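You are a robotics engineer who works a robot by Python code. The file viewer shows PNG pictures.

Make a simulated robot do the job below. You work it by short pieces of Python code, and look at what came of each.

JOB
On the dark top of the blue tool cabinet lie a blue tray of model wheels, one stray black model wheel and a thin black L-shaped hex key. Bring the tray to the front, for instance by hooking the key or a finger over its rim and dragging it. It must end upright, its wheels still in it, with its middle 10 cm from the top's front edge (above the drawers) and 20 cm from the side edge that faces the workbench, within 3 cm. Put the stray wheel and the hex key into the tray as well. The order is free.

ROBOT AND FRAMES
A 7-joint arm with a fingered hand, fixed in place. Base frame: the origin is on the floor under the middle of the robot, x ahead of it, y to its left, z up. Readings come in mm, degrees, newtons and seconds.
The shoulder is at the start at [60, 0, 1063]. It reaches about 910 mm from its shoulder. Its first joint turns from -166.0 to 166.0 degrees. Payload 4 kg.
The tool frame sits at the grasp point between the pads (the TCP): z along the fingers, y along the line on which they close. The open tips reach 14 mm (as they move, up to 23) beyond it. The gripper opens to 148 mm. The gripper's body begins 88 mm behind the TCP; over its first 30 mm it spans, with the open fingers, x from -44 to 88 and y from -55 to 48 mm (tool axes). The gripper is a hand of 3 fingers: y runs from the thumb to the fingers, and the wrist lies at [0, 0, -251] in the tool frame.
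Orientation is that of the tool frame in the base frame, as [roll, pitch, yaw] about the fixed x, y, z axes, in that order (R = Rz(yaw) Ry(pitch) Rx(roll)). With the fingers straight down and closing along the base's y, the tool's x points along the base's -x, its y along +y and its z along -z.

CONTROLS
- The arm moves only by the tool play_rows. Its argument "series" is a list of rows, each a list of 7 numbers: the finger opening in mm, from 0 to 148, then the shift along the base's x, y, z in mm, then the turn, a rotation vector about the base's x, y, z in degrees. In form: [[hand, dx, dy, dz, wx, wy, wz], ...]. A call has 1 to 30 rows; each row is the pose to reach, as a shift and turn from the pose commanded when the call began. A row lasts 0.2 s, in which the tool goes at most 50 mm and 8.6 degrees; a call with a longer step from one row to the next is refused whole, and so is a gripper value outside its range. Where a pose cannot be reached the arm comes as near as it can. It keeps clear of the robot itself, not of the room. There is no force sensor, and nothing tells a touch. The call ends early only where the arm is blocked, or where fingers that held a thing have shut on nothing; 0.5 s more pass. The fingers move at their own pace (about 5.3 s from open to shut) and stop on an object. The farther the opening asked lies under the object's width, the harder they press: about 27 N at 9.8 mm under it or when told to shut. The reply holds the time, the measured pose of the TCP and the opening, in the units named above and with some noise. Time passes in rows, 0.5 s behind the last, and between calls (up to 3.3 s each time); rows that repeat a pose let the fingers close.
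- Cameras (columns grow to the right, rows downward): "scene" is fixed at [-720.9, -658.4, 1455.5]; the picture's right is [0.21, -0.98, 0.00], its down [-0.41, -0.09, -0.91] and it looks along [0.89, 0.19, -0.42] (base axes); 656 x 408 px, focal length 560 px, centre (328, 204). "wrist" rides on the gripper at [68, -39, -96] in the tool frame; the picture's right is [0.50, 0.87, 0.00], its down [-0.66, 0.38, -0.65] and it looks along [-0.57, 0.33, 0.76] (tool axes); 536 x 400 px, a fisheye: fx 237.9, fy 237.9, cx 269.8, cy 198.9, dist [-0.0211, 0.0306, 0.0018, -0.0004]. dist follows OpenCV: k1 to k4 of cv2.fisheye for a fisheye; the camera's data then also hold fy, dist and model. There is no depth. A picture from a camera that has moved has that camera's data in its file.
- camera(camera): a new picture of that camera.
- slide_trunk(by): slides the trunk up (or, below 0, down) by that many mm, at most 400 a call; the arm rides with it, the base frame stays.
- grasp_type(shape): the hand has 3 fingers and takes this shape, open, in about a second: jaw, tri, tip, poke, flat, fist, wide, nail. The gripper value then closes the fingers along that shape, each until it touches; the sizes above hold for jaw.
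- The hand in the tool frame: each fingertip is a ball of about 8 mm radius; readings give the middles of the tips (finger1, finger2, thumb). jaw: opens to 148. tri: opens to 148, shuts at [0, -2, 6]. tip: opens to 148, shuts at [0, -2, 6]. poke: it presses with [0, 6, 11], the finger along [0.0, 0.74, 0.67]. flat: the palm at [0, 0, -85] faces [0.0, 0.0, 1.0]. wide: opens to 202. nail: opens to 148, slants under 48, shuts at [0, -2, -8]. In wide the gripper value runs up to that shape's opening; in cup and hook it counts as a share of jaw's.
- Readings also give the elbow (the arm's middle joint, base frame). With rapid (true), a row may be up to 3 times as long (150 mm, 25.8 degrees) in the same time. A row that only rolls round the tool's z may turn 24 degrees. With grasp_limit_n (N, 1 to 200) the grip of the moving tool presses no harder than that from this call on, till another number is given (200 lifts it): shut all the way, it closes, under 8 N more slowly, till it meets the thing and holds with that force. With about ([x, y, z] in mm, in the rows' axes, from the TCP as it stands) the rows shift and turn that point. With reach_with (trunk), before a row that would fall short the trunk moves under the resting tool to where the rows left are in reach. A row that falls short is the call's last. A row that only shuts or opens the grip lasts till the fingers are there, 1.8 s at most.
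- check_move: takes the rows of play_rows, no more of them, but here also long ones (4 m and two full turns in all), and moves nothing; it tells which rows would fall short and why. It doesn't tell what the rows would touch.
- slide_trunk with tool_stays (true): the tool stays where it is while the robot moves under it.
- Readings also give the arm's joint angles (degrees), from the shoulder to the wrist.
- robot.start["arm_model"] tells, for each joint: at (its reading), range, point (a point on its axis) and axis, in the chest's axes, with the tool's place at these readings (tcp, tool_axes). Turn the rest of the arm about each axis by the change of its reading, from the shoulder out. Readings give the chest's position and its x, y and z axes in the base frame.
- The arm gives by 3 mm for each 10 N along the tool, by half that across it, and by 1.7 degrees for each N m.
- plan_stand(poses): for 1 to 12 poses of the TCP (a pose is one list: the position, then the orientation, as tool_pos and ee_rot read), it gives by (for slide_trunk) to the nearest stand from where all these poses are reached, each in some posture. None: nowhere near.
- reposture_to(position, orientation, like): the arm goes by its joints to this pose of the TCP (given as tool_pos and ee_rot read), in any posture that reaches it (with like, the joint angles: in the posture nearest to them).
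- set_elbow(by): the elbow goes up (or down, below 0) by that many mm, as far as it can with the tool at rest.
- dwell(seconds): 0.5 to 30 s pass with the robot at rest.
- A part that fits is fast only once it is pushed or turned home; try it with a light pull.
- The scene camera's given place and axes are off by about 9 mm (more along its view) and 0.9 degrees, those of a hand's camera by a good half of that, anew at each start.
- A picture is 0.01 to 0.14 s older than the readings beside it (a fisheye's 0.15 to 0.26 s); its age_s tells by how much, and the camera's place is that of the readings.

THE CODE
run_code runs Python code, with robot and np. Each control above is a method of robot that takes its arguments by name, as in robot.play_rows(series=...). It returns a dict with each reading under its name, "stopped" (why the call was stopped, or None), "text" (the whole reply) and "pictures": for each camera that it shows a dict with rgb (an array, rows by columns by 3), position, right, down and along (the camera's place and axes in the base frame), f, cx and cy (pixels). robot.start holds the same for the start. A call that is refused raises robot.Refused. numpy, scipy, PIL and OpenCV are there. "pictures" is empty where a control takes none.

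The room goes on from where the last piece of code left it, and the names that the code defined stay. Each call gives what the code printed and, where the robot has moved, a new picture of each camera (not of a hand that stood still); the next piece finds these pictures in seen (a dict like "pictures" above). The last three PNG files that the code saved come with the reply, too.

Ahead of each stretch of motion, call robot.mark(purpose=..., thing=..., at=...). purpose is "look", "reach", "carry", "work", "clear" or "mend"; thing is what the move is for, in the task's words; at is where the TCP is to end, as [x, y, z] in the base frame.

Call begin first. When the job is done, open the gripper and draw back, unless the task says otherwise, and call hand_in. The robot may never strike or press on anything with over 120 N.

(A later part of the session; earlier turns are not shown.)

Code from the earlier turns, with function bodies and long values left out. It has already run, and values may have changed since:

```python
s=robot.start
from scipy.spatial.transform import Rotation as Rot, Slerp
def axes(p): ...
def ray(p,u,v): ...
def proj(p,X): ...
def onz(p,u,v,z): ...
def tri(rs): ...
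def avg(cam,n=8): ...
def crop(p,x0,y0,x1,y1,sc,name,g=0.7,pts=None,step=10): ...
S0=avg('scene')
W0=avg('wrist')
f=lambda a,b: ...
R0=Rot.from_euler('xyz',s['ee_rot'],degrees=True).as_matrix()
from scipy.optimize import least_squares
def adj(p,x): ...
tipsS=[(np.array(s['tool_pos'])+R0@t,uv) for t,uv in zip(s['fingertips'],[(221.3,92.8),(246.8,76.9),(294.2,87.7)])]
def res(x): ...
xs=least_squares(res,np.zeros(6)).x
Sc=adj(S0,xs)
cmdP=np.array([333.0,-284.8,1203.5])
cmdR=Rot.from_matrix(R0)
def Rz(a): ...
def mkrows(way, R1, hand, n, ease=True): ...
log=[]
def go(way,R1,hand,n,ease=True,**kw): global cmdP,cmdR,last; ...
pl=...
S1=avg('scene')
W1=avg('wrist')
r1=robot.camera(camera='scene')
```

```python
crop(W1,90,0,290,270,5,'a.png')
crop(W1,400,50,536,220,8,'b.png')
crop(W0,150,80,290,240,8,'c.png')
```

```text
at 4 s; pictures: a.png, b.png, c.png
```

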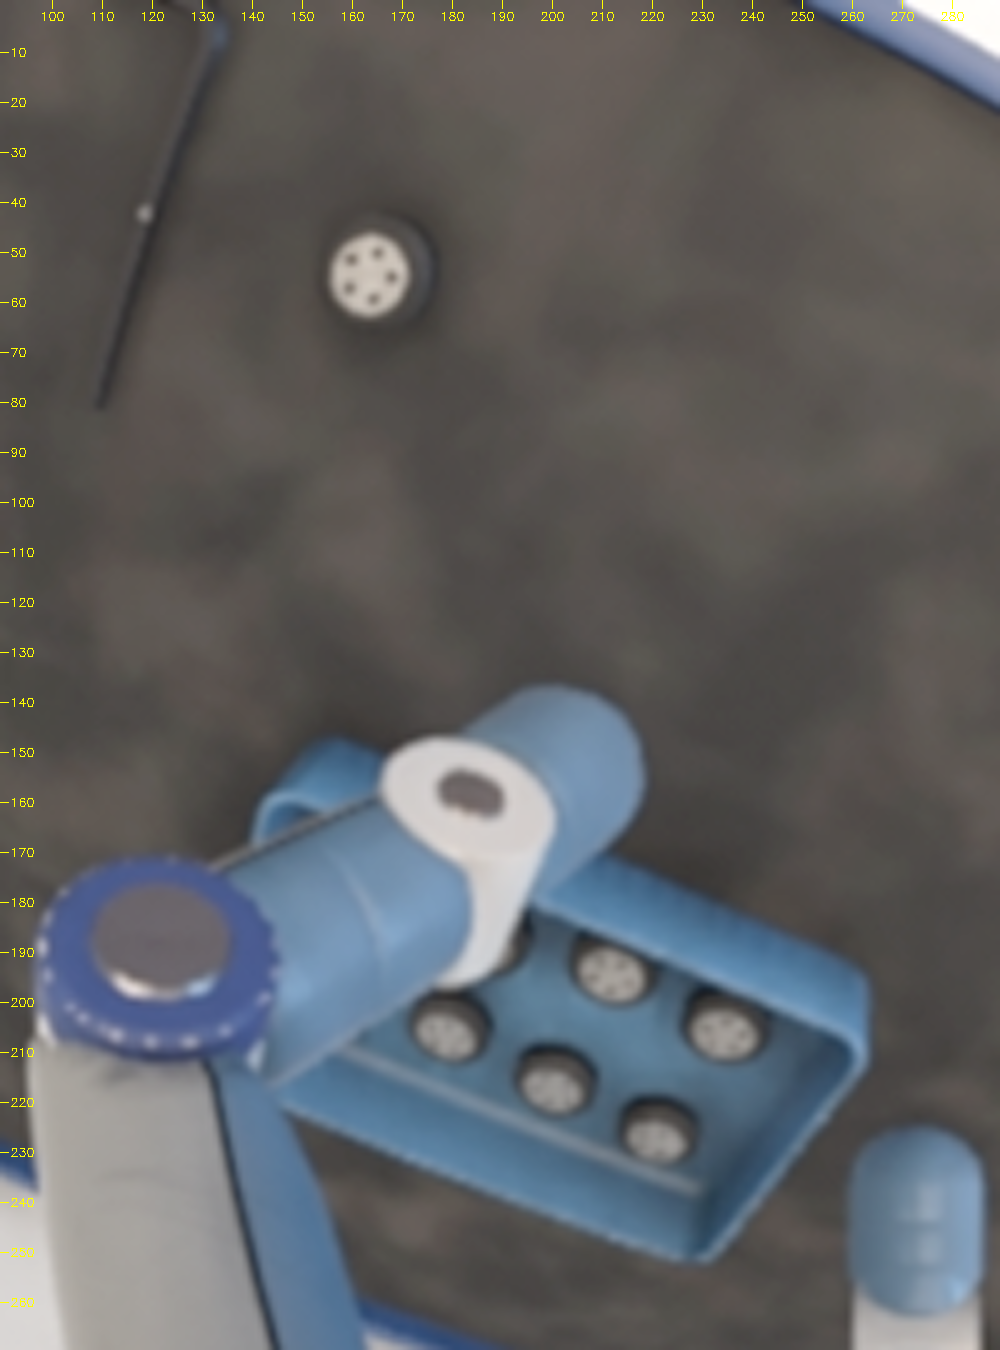

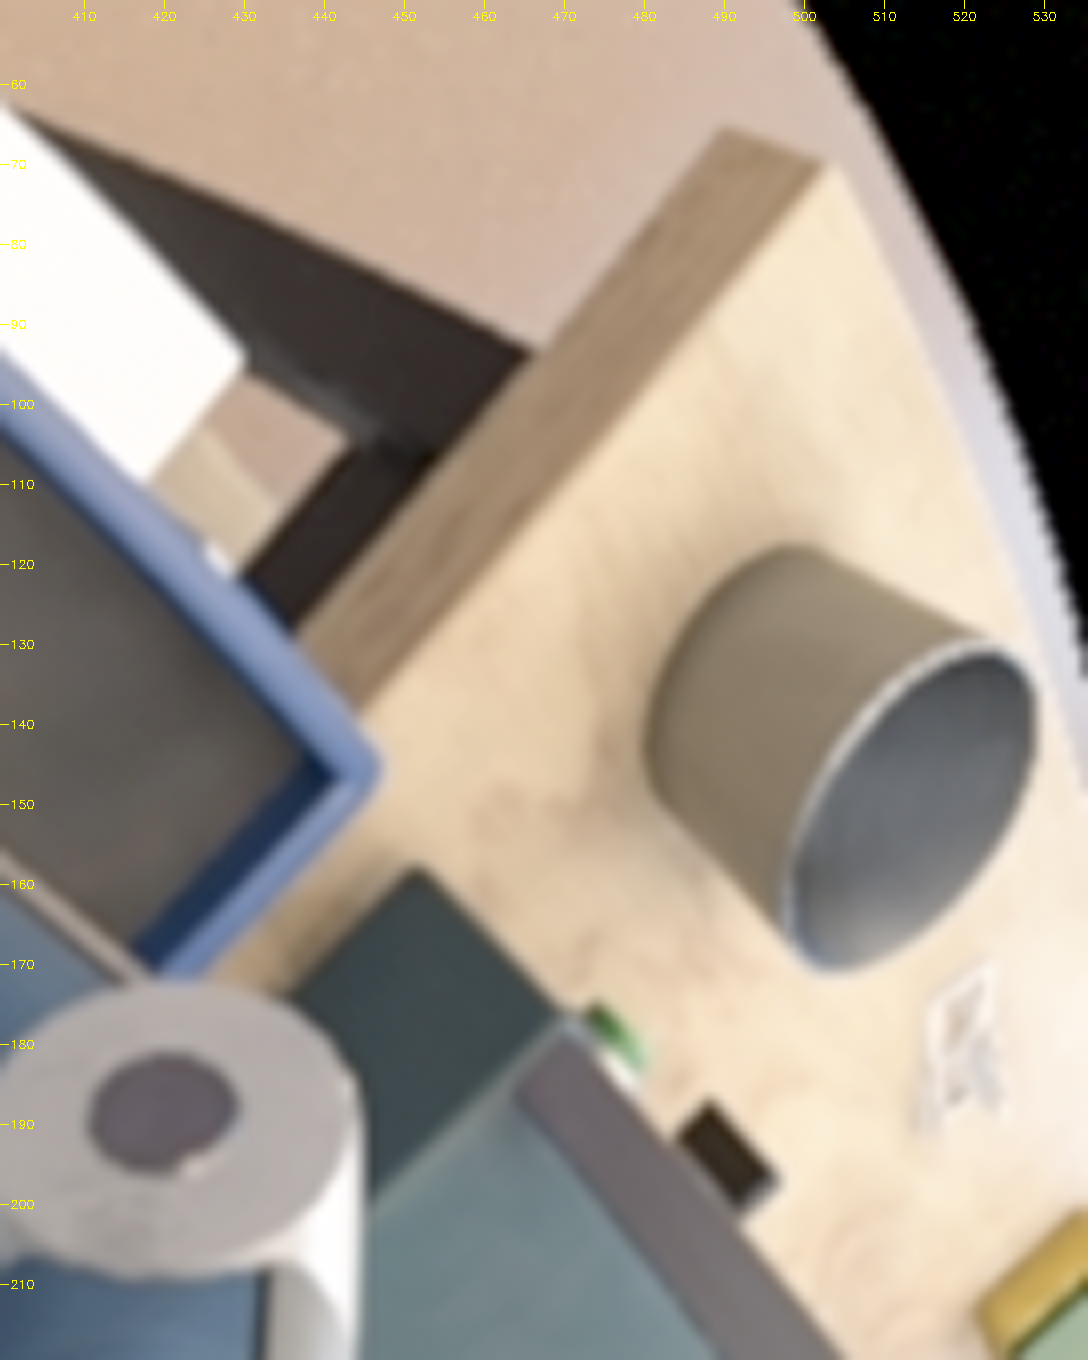

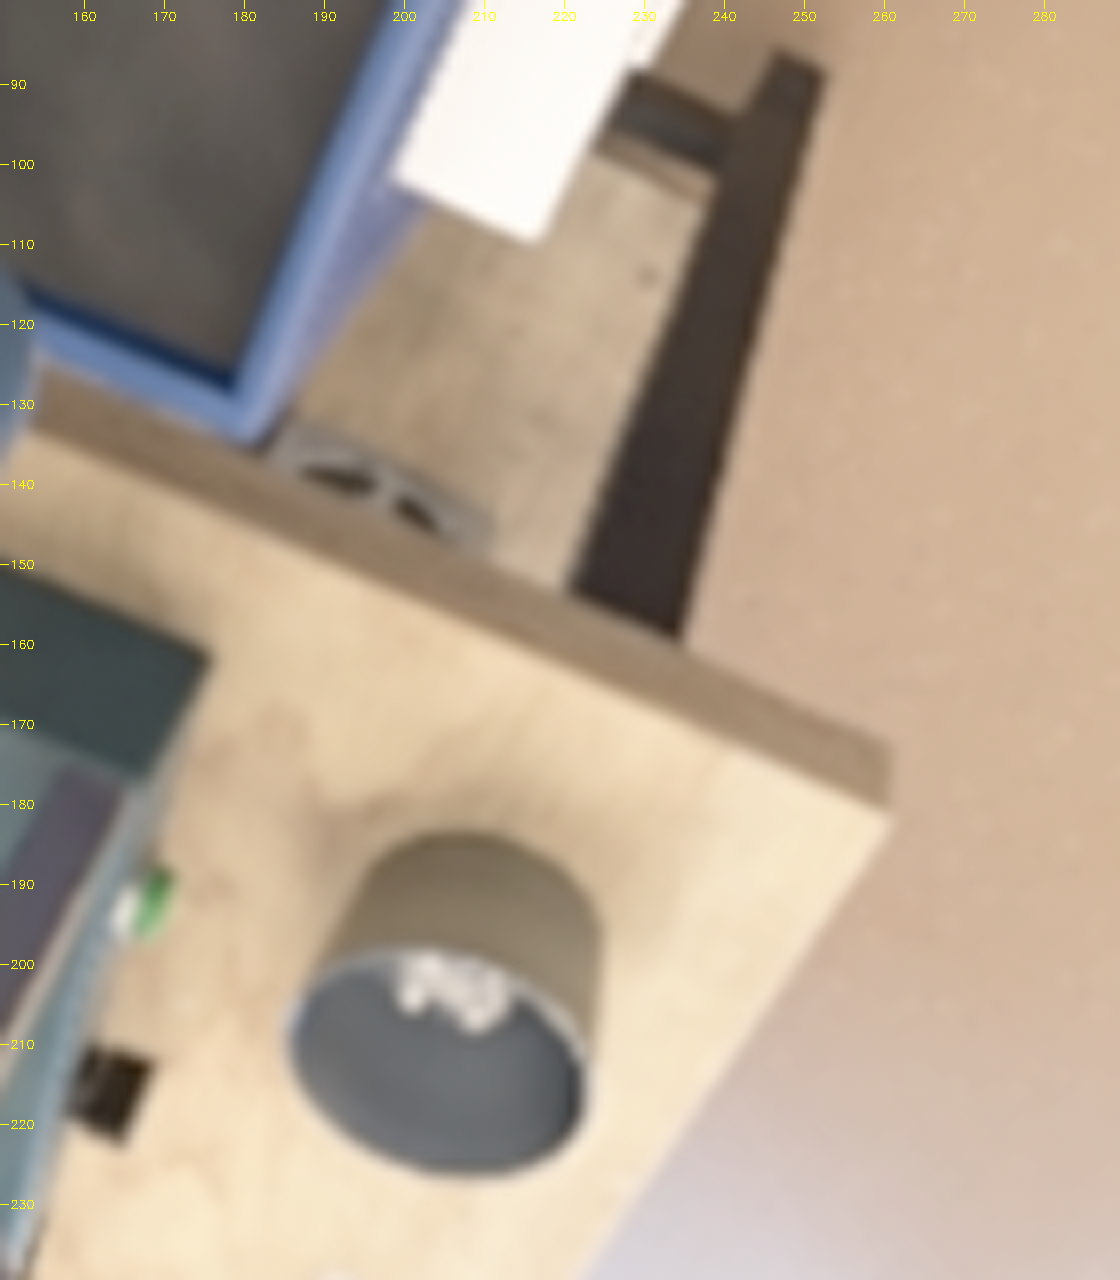

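```python
def tipsW(r):
    R=Rot.from_euler('xyz',r['ee_rot'],degrees=True).as_matrix()
    return [np.array(r['tool_pos'])+R@t for t in r['fingertips']]
r1=log[0]
views={'S':S0,'W0':W0,'W1':W1}
obs={'cin_top':{'S':(317.2,173.4),'W0':(179,129.3),'W1':(442,146.7)},
'cin_bot':{'S':(316.8,177.2),'W1':(437.5,143.5)},
'b_top':{'S':(251.9,186.5),'W0':(261.2,181.5),'W1':(503.7,69.5)},
'b_bot':{'S':(252,198.5),'W0':(261.2,172.8),'W1':(490.2,65)},
'p_bot':{'W0':(176.5,161.5),'W1':(451.5,157.2)},
'p_top':{'S':(325,161.5),'W0':(167.8,176.8),'W1':(470.5,176)},
'handle':{'S':(295,194.5),'W0':(216.7,110.2),'W1':(430.3,94)},
'wheel':{'S':(319.3,244.4),'W1':(163.5,54.6)},
'f1':{'S':(405.6,214.5),'W1':(234.3,206.2)},
'f2':{'S':(402.3,221.8),'W1':(212,194)},
'r1':{'S':(431.2,216.9),'W1':(220.5,227.3)},
'r2':{'S':(428.2,224.2),'W1':(200,216.8)},
'r3':{'S':(424.8,232.4),'W1':(179,206.5)},
'kend':{'S':(342,268.5),'W1':(109.2,81)}}
known=[('S',X,uv,.6) for X,uv in tipsS]+[('S',X,uv,.6) for X,uv in zip(tipsW(r1),[(319.5,149.7),(359.3,152.8),(332.7,163.5)])]
known+=[('W1',X,uv,2) for X,uv in zip(tipsW(r1),[(346.5,155),(272.8,238),(200.5,154.5)])]
known+=[('W0',X,uv,2) for X,uv in zip(tipsW(s),[(407.5,125.5),(272.2,266),(138.5,124)])]
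def BA(verbose=True):
    global xS,xW,PT
    names=list(obs)
    X0=np.concatenate([tri([ray(views[v],*uv) for v,uv in obs[n].items()])[0] for n in names])
    def cams(x): return {k:adj(p,x[:6] if k[0]=='S' else x[6:12]) for k,p in views.items()}
    def res(x):
        C=cams(x);r=[x[:3]/6,x[3:6]/.55,x[6:9]/3,x[9:12]/.35]
        for i,n in enumerate(names):
            for v,uv in obs[n].items(): r.append((proj(C[v],x[12+3*i:15+3*i])-uv)/(.5 if v[0]=='S' else .7))
        for v,X,uv,sg in known: r.append((proj(C[v],X)-uv)/sg)
        return np.concatenate(r)
    o=least_squares(res,np.r_[np.zeros(12),X0],loss='soft_l1',f_scale=2)
    x=o.x;xS=x[:6];xW=x[6:12];C=cams(x)
    sd=np.sqrt(np.diag(np.linalg.inv(o.jac.T@o.jac)))
    print(xS.round(2).tolist(),xW.round(2).tolist(),o.cost)
    PT={n:x[12+3*i:15+3*i] for i,n in enumerate(names)}
    for i,n in enumerate(names): print(n,PT[n],sd[12+3*i:15+3*i],{v:(proj(C[v],PT[n])-uv).round(1).tolist() for v,uv in obs[n].items()})
    if verbose:
        for v,X,uv,sg in known: print(v,proj(C[v],X)-uv)
BA()
```

```text
[2.08, -1.57, 3.05, -0.4, 0.12, -0.45] [-1.17, -0.21, -7.06, -0.14, -0.13, -0.41] 17.40675215408062
cin_top [ 463.6 -381.9  967.8] [2.3 1.  2.2] {'S': [-0.0, 0.1], 'W0': [-0.1, -0.1], 'W1': [0.2, 0.0]}
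cin_bot [ 460.2 -382.8  960.3] [3.6 1.2 2.8] {'S': [0.4, -0.1], 'W1': [0.2, -0.5]}
b_top [ 549.5 -186.6  879.9] [4.  2.2 3.7] {'S': [-0.4, -0.1], 'W0': [-0.4, -0.1], 'W1': [-0.1, 0.1]}
b_bot [ 550.6 -186.1  844.9] [4.  2.1 3.9] {'S': [0.2, 0.0], 'W0': [0.0, 0.2], 'W1': [0.0, -0.2]}
p_bot [ 588.1 -375.5  887.8] [6.8 1.7 6.7] {'W0': [-0.0, 0.0], 'W1': [0.0, -0.0]}
p_top [ 579.6 -374.5  954.2] [3.9 1.4 2.9] {'S': [-0.1, 0.1], 'W0': [-0.2, 0.0], 'W1': [-0.0, -0.0]}
handle [ 422.5 -339.5  927.6] [2.  1.  2.4] {'S': [0.2, 0.1], 'W0': [0.2, -0.2], 'W1': [0.3, -0.0]}
wheel [ 131.2 -463.9  970.2] [0.9 0.9 1.3] {'S': [0.0, -0.0], 'W1': [0.0, -0.0]}
f1 [ 277.8 -603.1  974.8] [1.3 1.3 1.5] {'S': [-0.0, 0.0], 'W1': [-0.0, 0.0]}
f2 [ 244.4 -599.5  974.5] [1.2 1.3 1.4] {'S': [-0.2, 0.2], 'W1': [-0.0, 0.4]}
r1 [ 277.7 -652.3  974.8] [1.4 1.5 1.5] {'S': [-0.2, 0.2], 'W1': [0.0, 0.4]}
r2 [ 244.2 -648.1  974.8] [1.3 1.5 1.5] {'S': [-0.3, 0.3], 'W1': [-0.0, 0.7]}
r3 [ 210.9 -644.1  974.6] [1.3 1.4 1.4] {'S': [-0.1, 0.1], 'W1': [-0.0, 0.1]}
kend [  72.8 -516.8  962.8] [1.2 1.1 1.3] {'S': [0.3, -0.1], 'W1': [-0.0, -0.4]}
S [-0.6  0.5]
S [-0.1  0.2]
S [-0.1  0.3]
S [ 1.4 -0.4]
S [-0.3 -0.9]
S [ 0.3 -1. ]
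W1 [-3.7  1.9]
W1 [-1.2 -0.6]
W1 [-0.1  1.2]
W0 [ 0.8 -1.1]
W0 [ 0.5 -3. ]
W0 [ 2.6 -1. ]
at 4 s; pictures: none, as the robot has not moved
```

```python
def report():
    Sc=adj(S0,xS);Wc=adj(W1,xW)
    print('rim corners',tri([ray(Sc,393.3,200.2),ray(Wc,262,209.5)]),tri([ray(Sc,446.7,205.3),ray(Wc,228.5,251.5)]),tri([ray(Sc,384.3,235.6),ray(Wc,144,160)]))
    zr=PT['cin_top'][2]
    print('corners',onz(Sc,314,172,zr),onz(Sc,517,189,zr),onz(Sc,*f(583,1086),zr),onz(Wc,448.5,145.5,zr),onz(Wc,268,0,zr))
    for z in (988,991):
        print('tray rim',[onz(Sc,*uv,z) for uv in [(392.5,199.5),(447.5,204.5),(445.5,242.7),(383,236.3)]])
        print([onz(Wc,*uv,z) for uv in [(200,180.5),(240,198),(150,221.5),(200,242),(246,232)]])
report()
k0=list(known)
known=[k for k in k0 if k[0]=='S']
BA(False);report()
```

```text
rim corners (array([ 304.6, -575.6,  991.1]), [0.4, 0.4]) (array([ 304. , -679.8,  990.5]), [0.5, 0.5]) (array([ 151.8, -576.8,  991.4]), [0.8, 0.8])
corners [ 471.1 -372.5  967.8] [ 476.5 -830.   967.8] [-200.3 -375.8  967.8] [ 471.1 -374.   967.8] [ 197.1 -375.   967.8]
tray rim [array([ 313.6, -572.9,  988. ]), array([ 314.8, -681.6,  988. ]), array([ 155.1, -681.8,  988. ]), array([ 153.8, -573.7,  988. ])]
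[array([ 222.5, -575.1,  988. ]), array([ 274.4, -575.5,  988. ]), array([ 178.2, -683.6,  988. ]), array([ 258.9, -684.5,  988. ]), array([ 307.8, -627. ,  988. ])]
tray rim [array([ 307. , -573.4,  991. ]), array([ 308.2, -681.5,  991. ]), array([ 149.5, -681.7,  991. ]), array([ 148.3, -574.3,  991. ])]
[array([ 222.4, -572.6,  991. ]), array([ 273.6, -573. ,  991. ]), array([ 178.7, -679.6,  991. ]), array([ 258.2, -680.5,  991. ]), array([ 306.4, -623.8,  991. ])]
[1.86, -0.36, 3.27, -0.31, 0.16, -0.62] [-0.39, 1.05, -8.49, -0.16, -0.26, -0.43] 11.871553806071752
cin_top [ 464.7 -382.1  968.4] [2.5 1.3 2.3] {'S': [0.0, 0.0], 'W0': [-0.1, -0.0], 'W1': [0.1, -0.0]}
cin_bot [ 461.9 -382.9  960.4] [3.7 1.5 2.9] {'S': [0.4, -0.1], 'W1': [0.2, -0.5]}
b_top [ 551.3 -186.3  879.7] [4.2 2.3 3.7] {'S': [-0.5, -0.1], 'W0': [-0.5, -0.1], 'W1': [-0.2, 0.1]}
b_bot [ 552.3 -186.   844.8] [4.1 2.2 3.9] {'S': [0.1, -0.0], 'W0': [-0.0, 0.1], 'W1': [-0.0, -0.1]}
p_bot [ 589.9 -376.   887.8] [7.  1.9 6.9] {'W0': [0.0, -0.0], 'W1': [-0.0, 0.0]}
p_top [ 581.  -374.8  954.8] [4.  1.6 3. ] {'S': [-0.0, 0.0], 'W0': [-0.1, 0.0], 'W1': [0.0, -0.0]}
handle [ 423.5 -339.7  927.9] [2.1 1.1 2.4] {'S': [0.2, 0.0], 'W0': [0.2, -0.1], 'W1': [0.2, -0.0]}
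wheel [ 131.  -464.4  970.7] [1.2 1.1 1.4] {'S': [-0.1, 0.0], 'W1': [-0.0, 0.2]}
f1 [ 278.  -603.7  976. ] [1.7 1.4 1.7] {'S': [0.1, -0.1], 'W1': [0.0, -0.1]}
f2 [ 244.6 -600.1  975.6] [1.6 1.4 1.7] {'S': [-0.1, 0.1], 'W1': [-0.0, 0.2]}
r1 [ 277.8 -652.8  976.1] [1.9 1.6 1.8] {'S': [-0.1, 0.1], 'W1': [0.0, 0.2]}
r2 [ 244.3 -648.6  976.1] [1.8 1.5 1.8] {'S': [-0.2, 0.2], 'W1': [-0.0, 0.5]}
r3 [ 210.8 -644.7  975.9] [1.7 1.5 1.7] {'S': [0.0, -0.0], 'W1': [0.0, -0.0]}
kend [  72.1 -517.5  963.7] [1.5 1.3 1.4] {'S': [0.2, -0.1], 'W1': [-0.0, -0.3]}
rim corners (array([ 304.9, -576.1,  992.1]), [0.6, 0.6]) (array([ 304.1, -680.2,  992. ]), [0.3, 0.3]) (array([ 151.5, -577.5,  992.4]), [1.0, 1.0])
corners [ 471.7 -372.8  968.4] [ 480.3 -830.8  968.4] [-201.2 -377.3  968.4] [ 472.4 -374.1  968.4] [ 197.4 -374.8  968.4]
tray rim [array([ 316. , -573.1,  988. ]), array([ 317.8, -682. ,  988. ]), array([ 157.2, -682.3,  988. ]), array([ 155.3, -574.1,  988. ])]
[array([ 222.7, -576.8,  988. ]), array([ 275.1, -577.1,  988. ]), array([ 177.8, -686.6,  988. ]), array([ 259.3, -687.4,  988. ]), array([ 308.7, -629.2,  988. ])]
tray rim [array([ 309.3, -573.6,  991. ]), array([ 311.1, -681.9,  991. ]), array([ 151.5, -682.1,  991. ]), array([ 149.7, -574.6,  991. ])]
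[array([ 222.6, -574.3,  991. ]), array([ 274.3, -574.6,  991. ]), array([ 178.3, -682.6,  991. ]), array([ 258.7, -683.4,  991. ]), array([ 307.4, -626. ,  991. ])]
at 4 s; pictures: none, as the robot has not moved
```

```python
known=k0
robot.mark(purpose="reach",thing="blue tray",at=[220,-554,989])
r2=go([[226,-540,1055],[220,-554,1018]],Rz(-90),70,8)
S2=avg('scene');W2=avg('wrist')
crop(W2,0,0,536,400,3,'a.png',step=20)
crop(W2,100,60,380,290,6,'c.png')
crop(S2,340,140,470,270,9,'b.png')
```

```text
time_s: 6.5
tool_pos: [221.8, -554.2, 1017.7]
ee_rot: [179.9, 0.0, 90.1]
finger_gap: 69.6
shape: nail
fingertips: [[37.5, 22.5, 4.7], [-36.7, 22.2, 3.8], [0.2, -43.1, 4.2]]
joint angles: [68.9, 42.5, -9.9, 57.7, 6.9, 80.5, -77.4]
elbow: [145.2, -236.8, 1289.1]
joints allow a turn about the tool's z of: [270.0, -110.0]
trunk travel left (down, up): [-498.0, 92.0]
chest position: [-1.2, -0.1, 1063.6]
chest axes: [[1.0, 0.0, 0.0], [0.0, 1.0, 0.0], [0.0, 0.0, 1.0]]
at 6 s; pictures: scene, wrist, a.png, c.png, b.png
```

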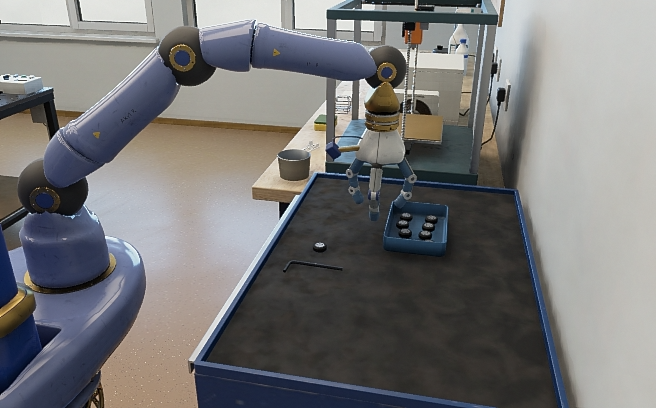

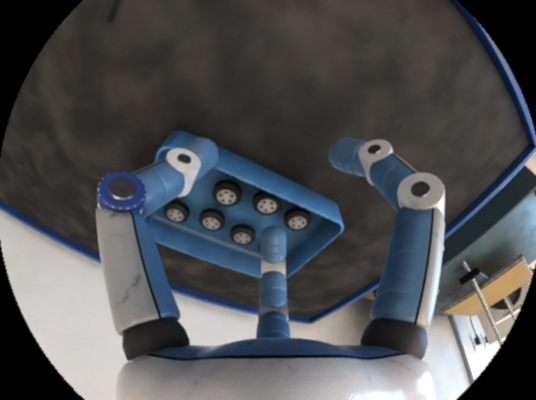

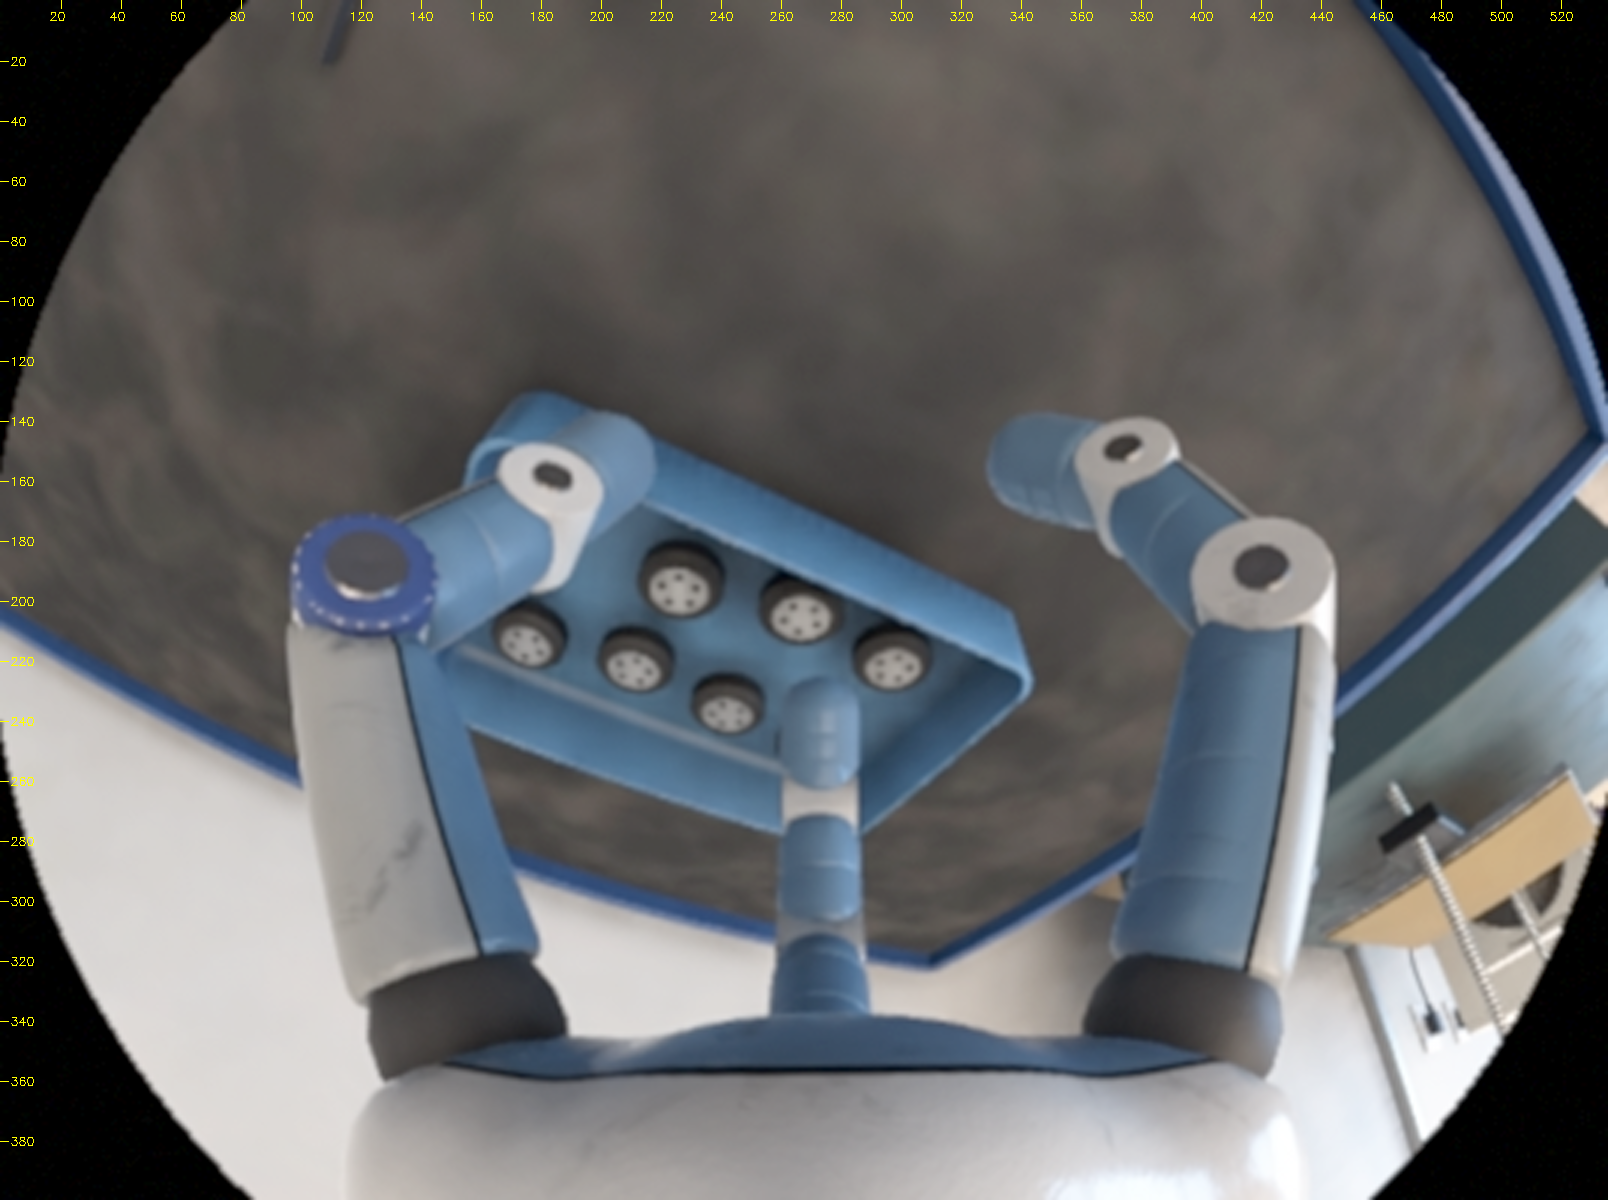

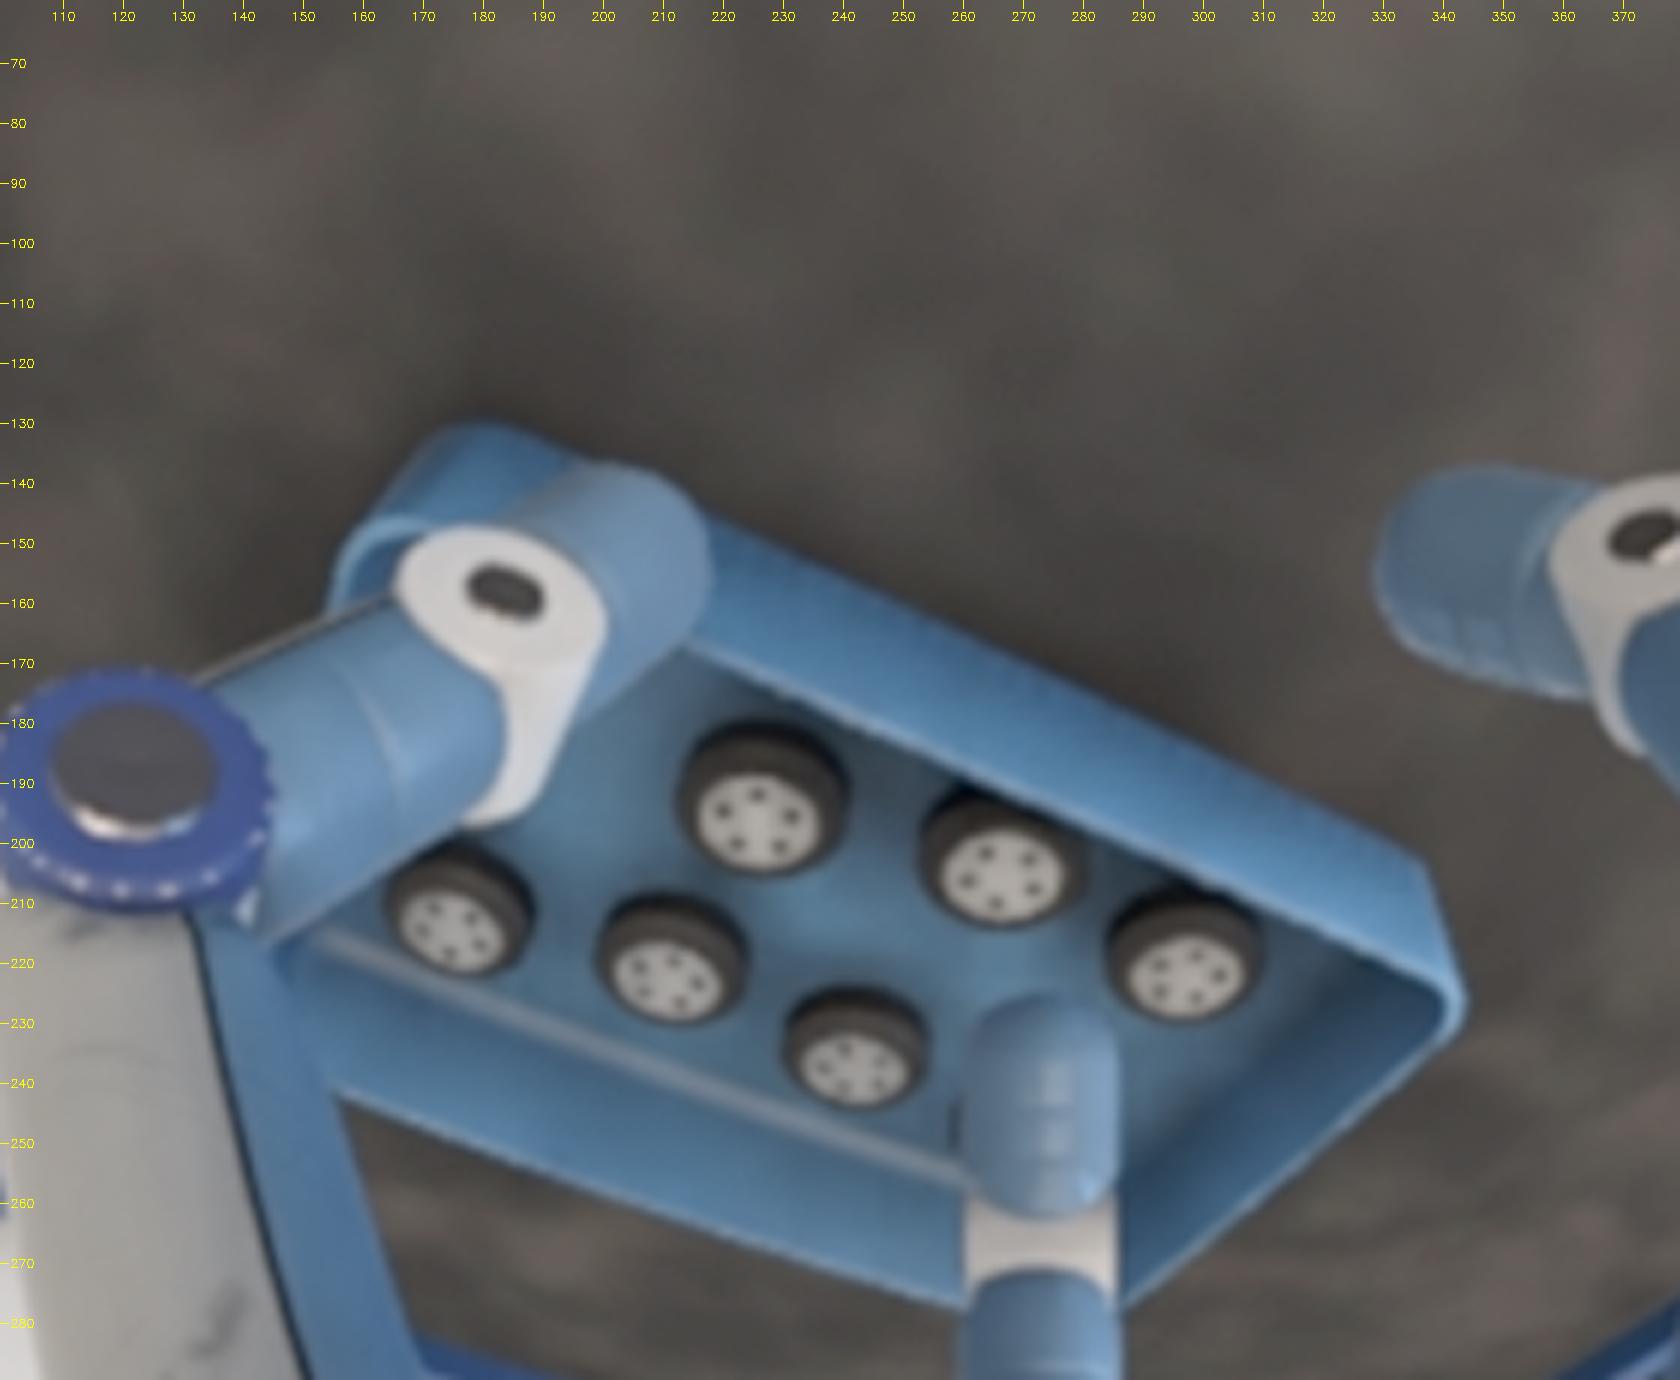

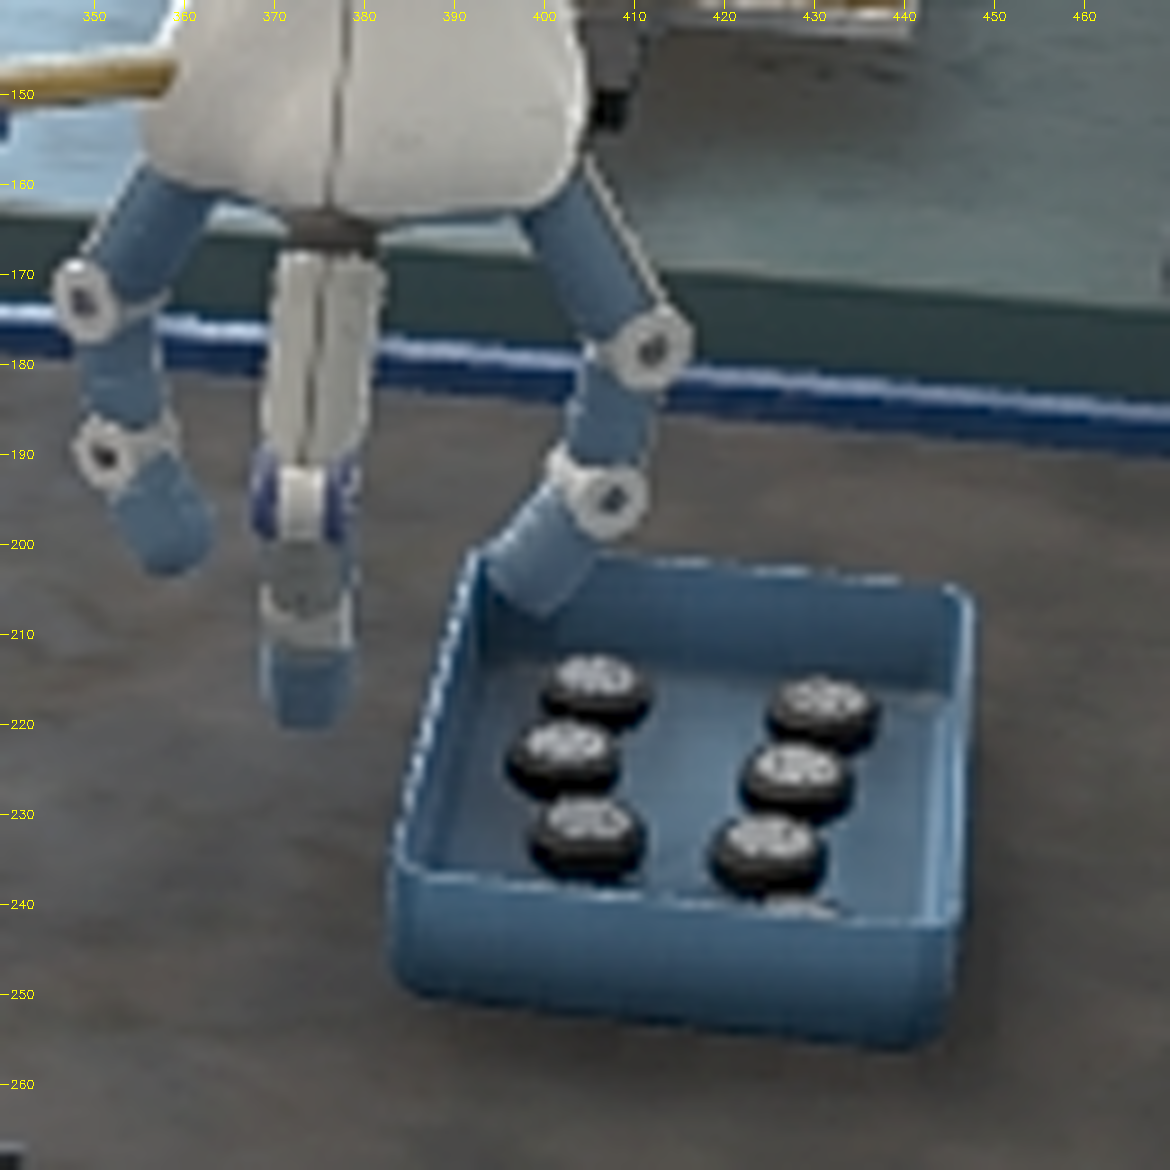

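```python
views['W2']=W2
obs['f1']['W2']=(297,222);obs['f2']['W2']=(266.3,205.3);obs['r2']['W2']=(241.8,237.8);obs['r3']['W2']=(210.9,223)
obs['f3']={'S':(404.8,230.3),'W2':(225.7,196.6)}
obs['kend']['W2']=(109,21.5)
obs['cin_top']['W2']=(533.5,145);obs['cin_bot']['W2']=(526.5,141.5)
obs['rin_top']={'S':(514,190.3),'W2':(310.5,320.5)}
known+=[('S',X,uv,.6) for X,uv in zip(tipsW(r2),[(358.3,199.0),(398.8,203.3),(373.2,215.6)])]
BA();report()
Wc=adj(W2,xW)
for z in (989,991,993): print([onz(Wc,*uv,z) for uv in [(220,170),(280,196.5),(330,219),(160,242.7),(250,274.5),(315,253.5)]])
for z in (959,961):print([onz(Wc,*uv,z) for uv in [(230,150),(280,174.5),(320,194)]])
```

```text
[1.76, -3.17, -2.41, -0.53, 0.19, -0.53] [-0.57, -0.11, -8.29, -0.34, -0.32, -0.28] 37.54233562007167
cin_top [ 465.7 -382.   965.6] [1.8 1.  1.6] {'S': [-0.2, 0.2], 'W0': [0.4, -0.1], 'W1': [-0.2, -1.0], 'W2': [0.1, 2.5]}
cin_bot [ 464.7 -382.5  955.5] [3.  1.2 2.2] {'S': [0.3, 0.5], 'W1': [-0.1, -1.7], 'W2': [0.7, 1.3]}
b_top [ 555.7 -184.9  875.3] [3.7 2.  3.3] {'S': [-0.3, -0.1], 'W0': [-0.5, 0.1], 'W1': [-0.3, -0.1]}
b_bot [ 556.9 -184.5  839.8] [3.7 1.9 3.5] {'S': [0.2, -0.0], 'W0': [-0.0, 0.3], 'W1': [-0.1, -0.4]}
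p_bot [ 591.  -376.8  886.8] [6.7 1.5 6.7] {'W0': [-0.2, 0.0], 'W1': [0.0, -0.1]}
p_top [ 583.7 -375.5  952.1] [3.6 1.3 2.7] {'S': [0.1, -0.2], 'W0': [-0.0, 0.2], 'W1': [-0.2, -0.4]}
handle [ 425.1 -339.8  925.3] [1.8 0.9 2.1] {'S': [0.3, -0.0], 'W0': [0.1, 0.1], 'W1': [0.1, -0.3]}
wheel [ 130.7 -464.4  969.2] [0.9 0.8 1.1] {'S': [-0.3, 0.0], 'W1': [-0.0, 0.3]}
f1 [ 277.5 -605.1  974.2] [1.1 1.  1.2] {'S': [0.1, 0.0], 'W1': [-0.3, -0.3], 'W2': [0.2, 0.2]}
f2 [ 243.7 -601.4  973.9] [0.9 0.9 1.2] {'S': [-0.1, 0.3], 'W1': [-0.4, 0.1], 'W2': [0.3, 0.2]}
r1 [ 277.5 -654.5  974.5] [1.4 1.1 1.3] {'S': [-0.1, 0.1], 'W1': [0.0, 0.2]}
r2 [ 243.8 -650.2  974.5] [1.  1.1 1.2] {'S': [-0.2, 0.3], 'W1': [-0.0, 0.5], 'W2': [0.0, 0.1]}
r3 [ 210.1 -646.2  974.4] [0.9 1.  1.1] {'S': [-0.0, 0.0], 'W1': [-0.1, 0.0], 'W2': [0.1, -0.0]}
kend [  71.9 -518.7  961.8] [0.9 0.8 1. ] {'S': [0.6, 0.1], 'W1': [0.2, 0.8], 'W2': [-0.1, -1.1]}
f3 [ 209.7 -609.4  974.5] [0.9 0.9 1.2] {'S': [-0.0, 0.0], 'W2': [-0.0, 0.0]}
rin_top [ 466.5 -825.7  967.2] [2.8 2.  2. ] {'S': [-0.1, 0.3], 'W2': [0.2, 0.6]}
S [-0.5  0.4]
S [-0.1  0. ]
S [-0.3  0.3]
S [ 1.1 -0.6]
S [-0.8 -1. ]
S [-0.2 -1.2]
W1 [-4.7  1.1]
W1 [-1.2 -1.9]
W1 [0.1 0.8]
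W0 [-0.6 -1.9]
W0 [ 0.7 -4.3]
W0 [ 3.4 -0.9]
S [0.8 0.1]
S [-0.8 -0.8]
S [0.6 0.1]
rim corners (array([ 305. , -577.4,  990.5]), [0.7, 0.7]) (array([ 303.9, -682.1,  990.5]), [0.1, 0.1]) (array([ 150.9, -578.3,  991. ]), [0.7, 0.7])
corners [ 473.7 -372.9  965.6] [ 481.4 -833.7  965.6] [-200.7 -375.1  965.6] [ 475.3 -374.6  965.6] [ 197.4 -374.6  965.6]
tray rim [array([ 312.1, -574.6,  988. ]), array([ 313.8, -683.8,  988. ]), array([ 154. , -683.9,  988. ]), array([ 152.4, -575.4,  988. ])]
[array([ 222.2, -576.4,  988. ]), array([ 274.6, -577. ,  988. ]), array([ 177.1, -686. ,  988. ]), array([ 258.5, -687.3,  988. ]), array([ 308.1, -629.3,  988. ])]
tray rim [array([ 305.6, -575.2,  991. ]), array([ 307.2, -683.6,  991. ]), array([ 148.5, -683.8,  991. ]), array([ 146.8, -575.9,  991. ])]
[array([ 222.1, -573.8,  991. ]), array([ 273.7, -574.4,  991. ]), array([ 177.6, -682. ,  991. ]), array([ 257.9, -683.2,  991. ]), array([ 306.7, -626. ,  991. ])]
[array([ 193.6, -576.9,  989. ]), array([ 241. , -576.6,  989. ]), array([ 288.9, -576.4,  989. ]), array([ 171.5, -685.7,  989. ]), array([ 271.4, -686. ,  989. ]), array([ 307.6, -620.3,  989. ])]
[array([ 193.4, -575.5,  991. ]), array([ 240.1, -575.2,  991. ]), array([ 287.3, -575. ,  991. ]), array([ 171.6, -682.7,  991. ]), array([ 269.9, -682.9,  991. ]), array([ 305.7, -618.2,  991. ])]
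[array([ 193.2, -574.1,  993. ]), array([ 239.2, -573.8,  993. ]), array([ 285.6, -573.6,  993. ]), array([ 171.7, -679.6,  993. ]), array([ 268.5, -679.8,  993. ]), array([ 303.7, -616.1,  993. ])]
[array([ 196.5, -576.9,  959. ]), array([ 242.6, -577.5,  959. ]), array([ 284.8, -577.2,  959. ])]
[array([ 196.3, -575.7,  961. ]), array([ 241.8, -576.3,  961. ]), array([ 283.5, -576. ,  961. ])]
at 6 s; pictures: none, as the robot has not moved
```

```python
def seq(parts,**kw):
    # several smooth stretches in one call
    global cmdP,cmdR,last
    P0,Q0=cmdP.copy(),cmdR;rows=[]
    for way,R1,hand,n in parts:
        for w in mkrows(way,R1,hand,n):
            p=cmdP+w[1:4]-P0; rv=(Rot.from_rotvec(w[4:],degrees=True)*cmdR*Q0.inv()).as_rotvec(degrees=True)
            rows.append([w[0]]+list(map(float,p))+list(map(float,rv)))
        cmdP=np.array(way[-1],float);cmdR=R1
    try: r=robot.play_rows(series=rows,**kw)
    except robot.Refused:
        cmdP,cmdR=P0,Q0;raise
    last=r;log.append(r);print(r['text'])
    if r['stopped']: print('STOPPED',r['stopped'])
    return r
robot.mark(purpose="work",thing="blue tray",at=[262,-395,988])
r3=seq([([[219,-554,987.5]],Rz(-90),70,5),([[262,-395,987.5]],Rz(-90),70,17)])
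S3=avg('scene');W3=avg('wrist')
crop(W3,0,0,536,400,3,'a.png',step=20)
crop(W3,100,100,380,330,6,'c.png')
crop(S3,260,140,410,285,8,'b.png')
```

```text
time_s: 11.3
tool_pos: [262.5, -395.5, 987.4]
ee_rot: [179.9, 0.0, 90.1]
finger_gap: 70.2
shape: nail
fingertips: [[37.5, 22.5, 4.7], [-37.4, 21.5, 5.2], [0.2, -43.1, 4.2]]
joint angles: [55.7, 19.6, -9.0, 100.6, 3.6, 60.0, -66.0]
elbow: [140.0, -125.3, 1367.6]
joints allow a turn about the tool's z of: [280.0, -120.0]
trunk travel left (down, up): [-498.0, 92.0]
chest position: [-1.2, -0.2, 1063.6]
chest axes: [[1.0, 0.0, 0.0], [0.0, 1.0, 0.0001], [0.0, -0.0001, 1.0]]
at 11 s; pictures: scene, wrist, a.png, c.png, b.png
```

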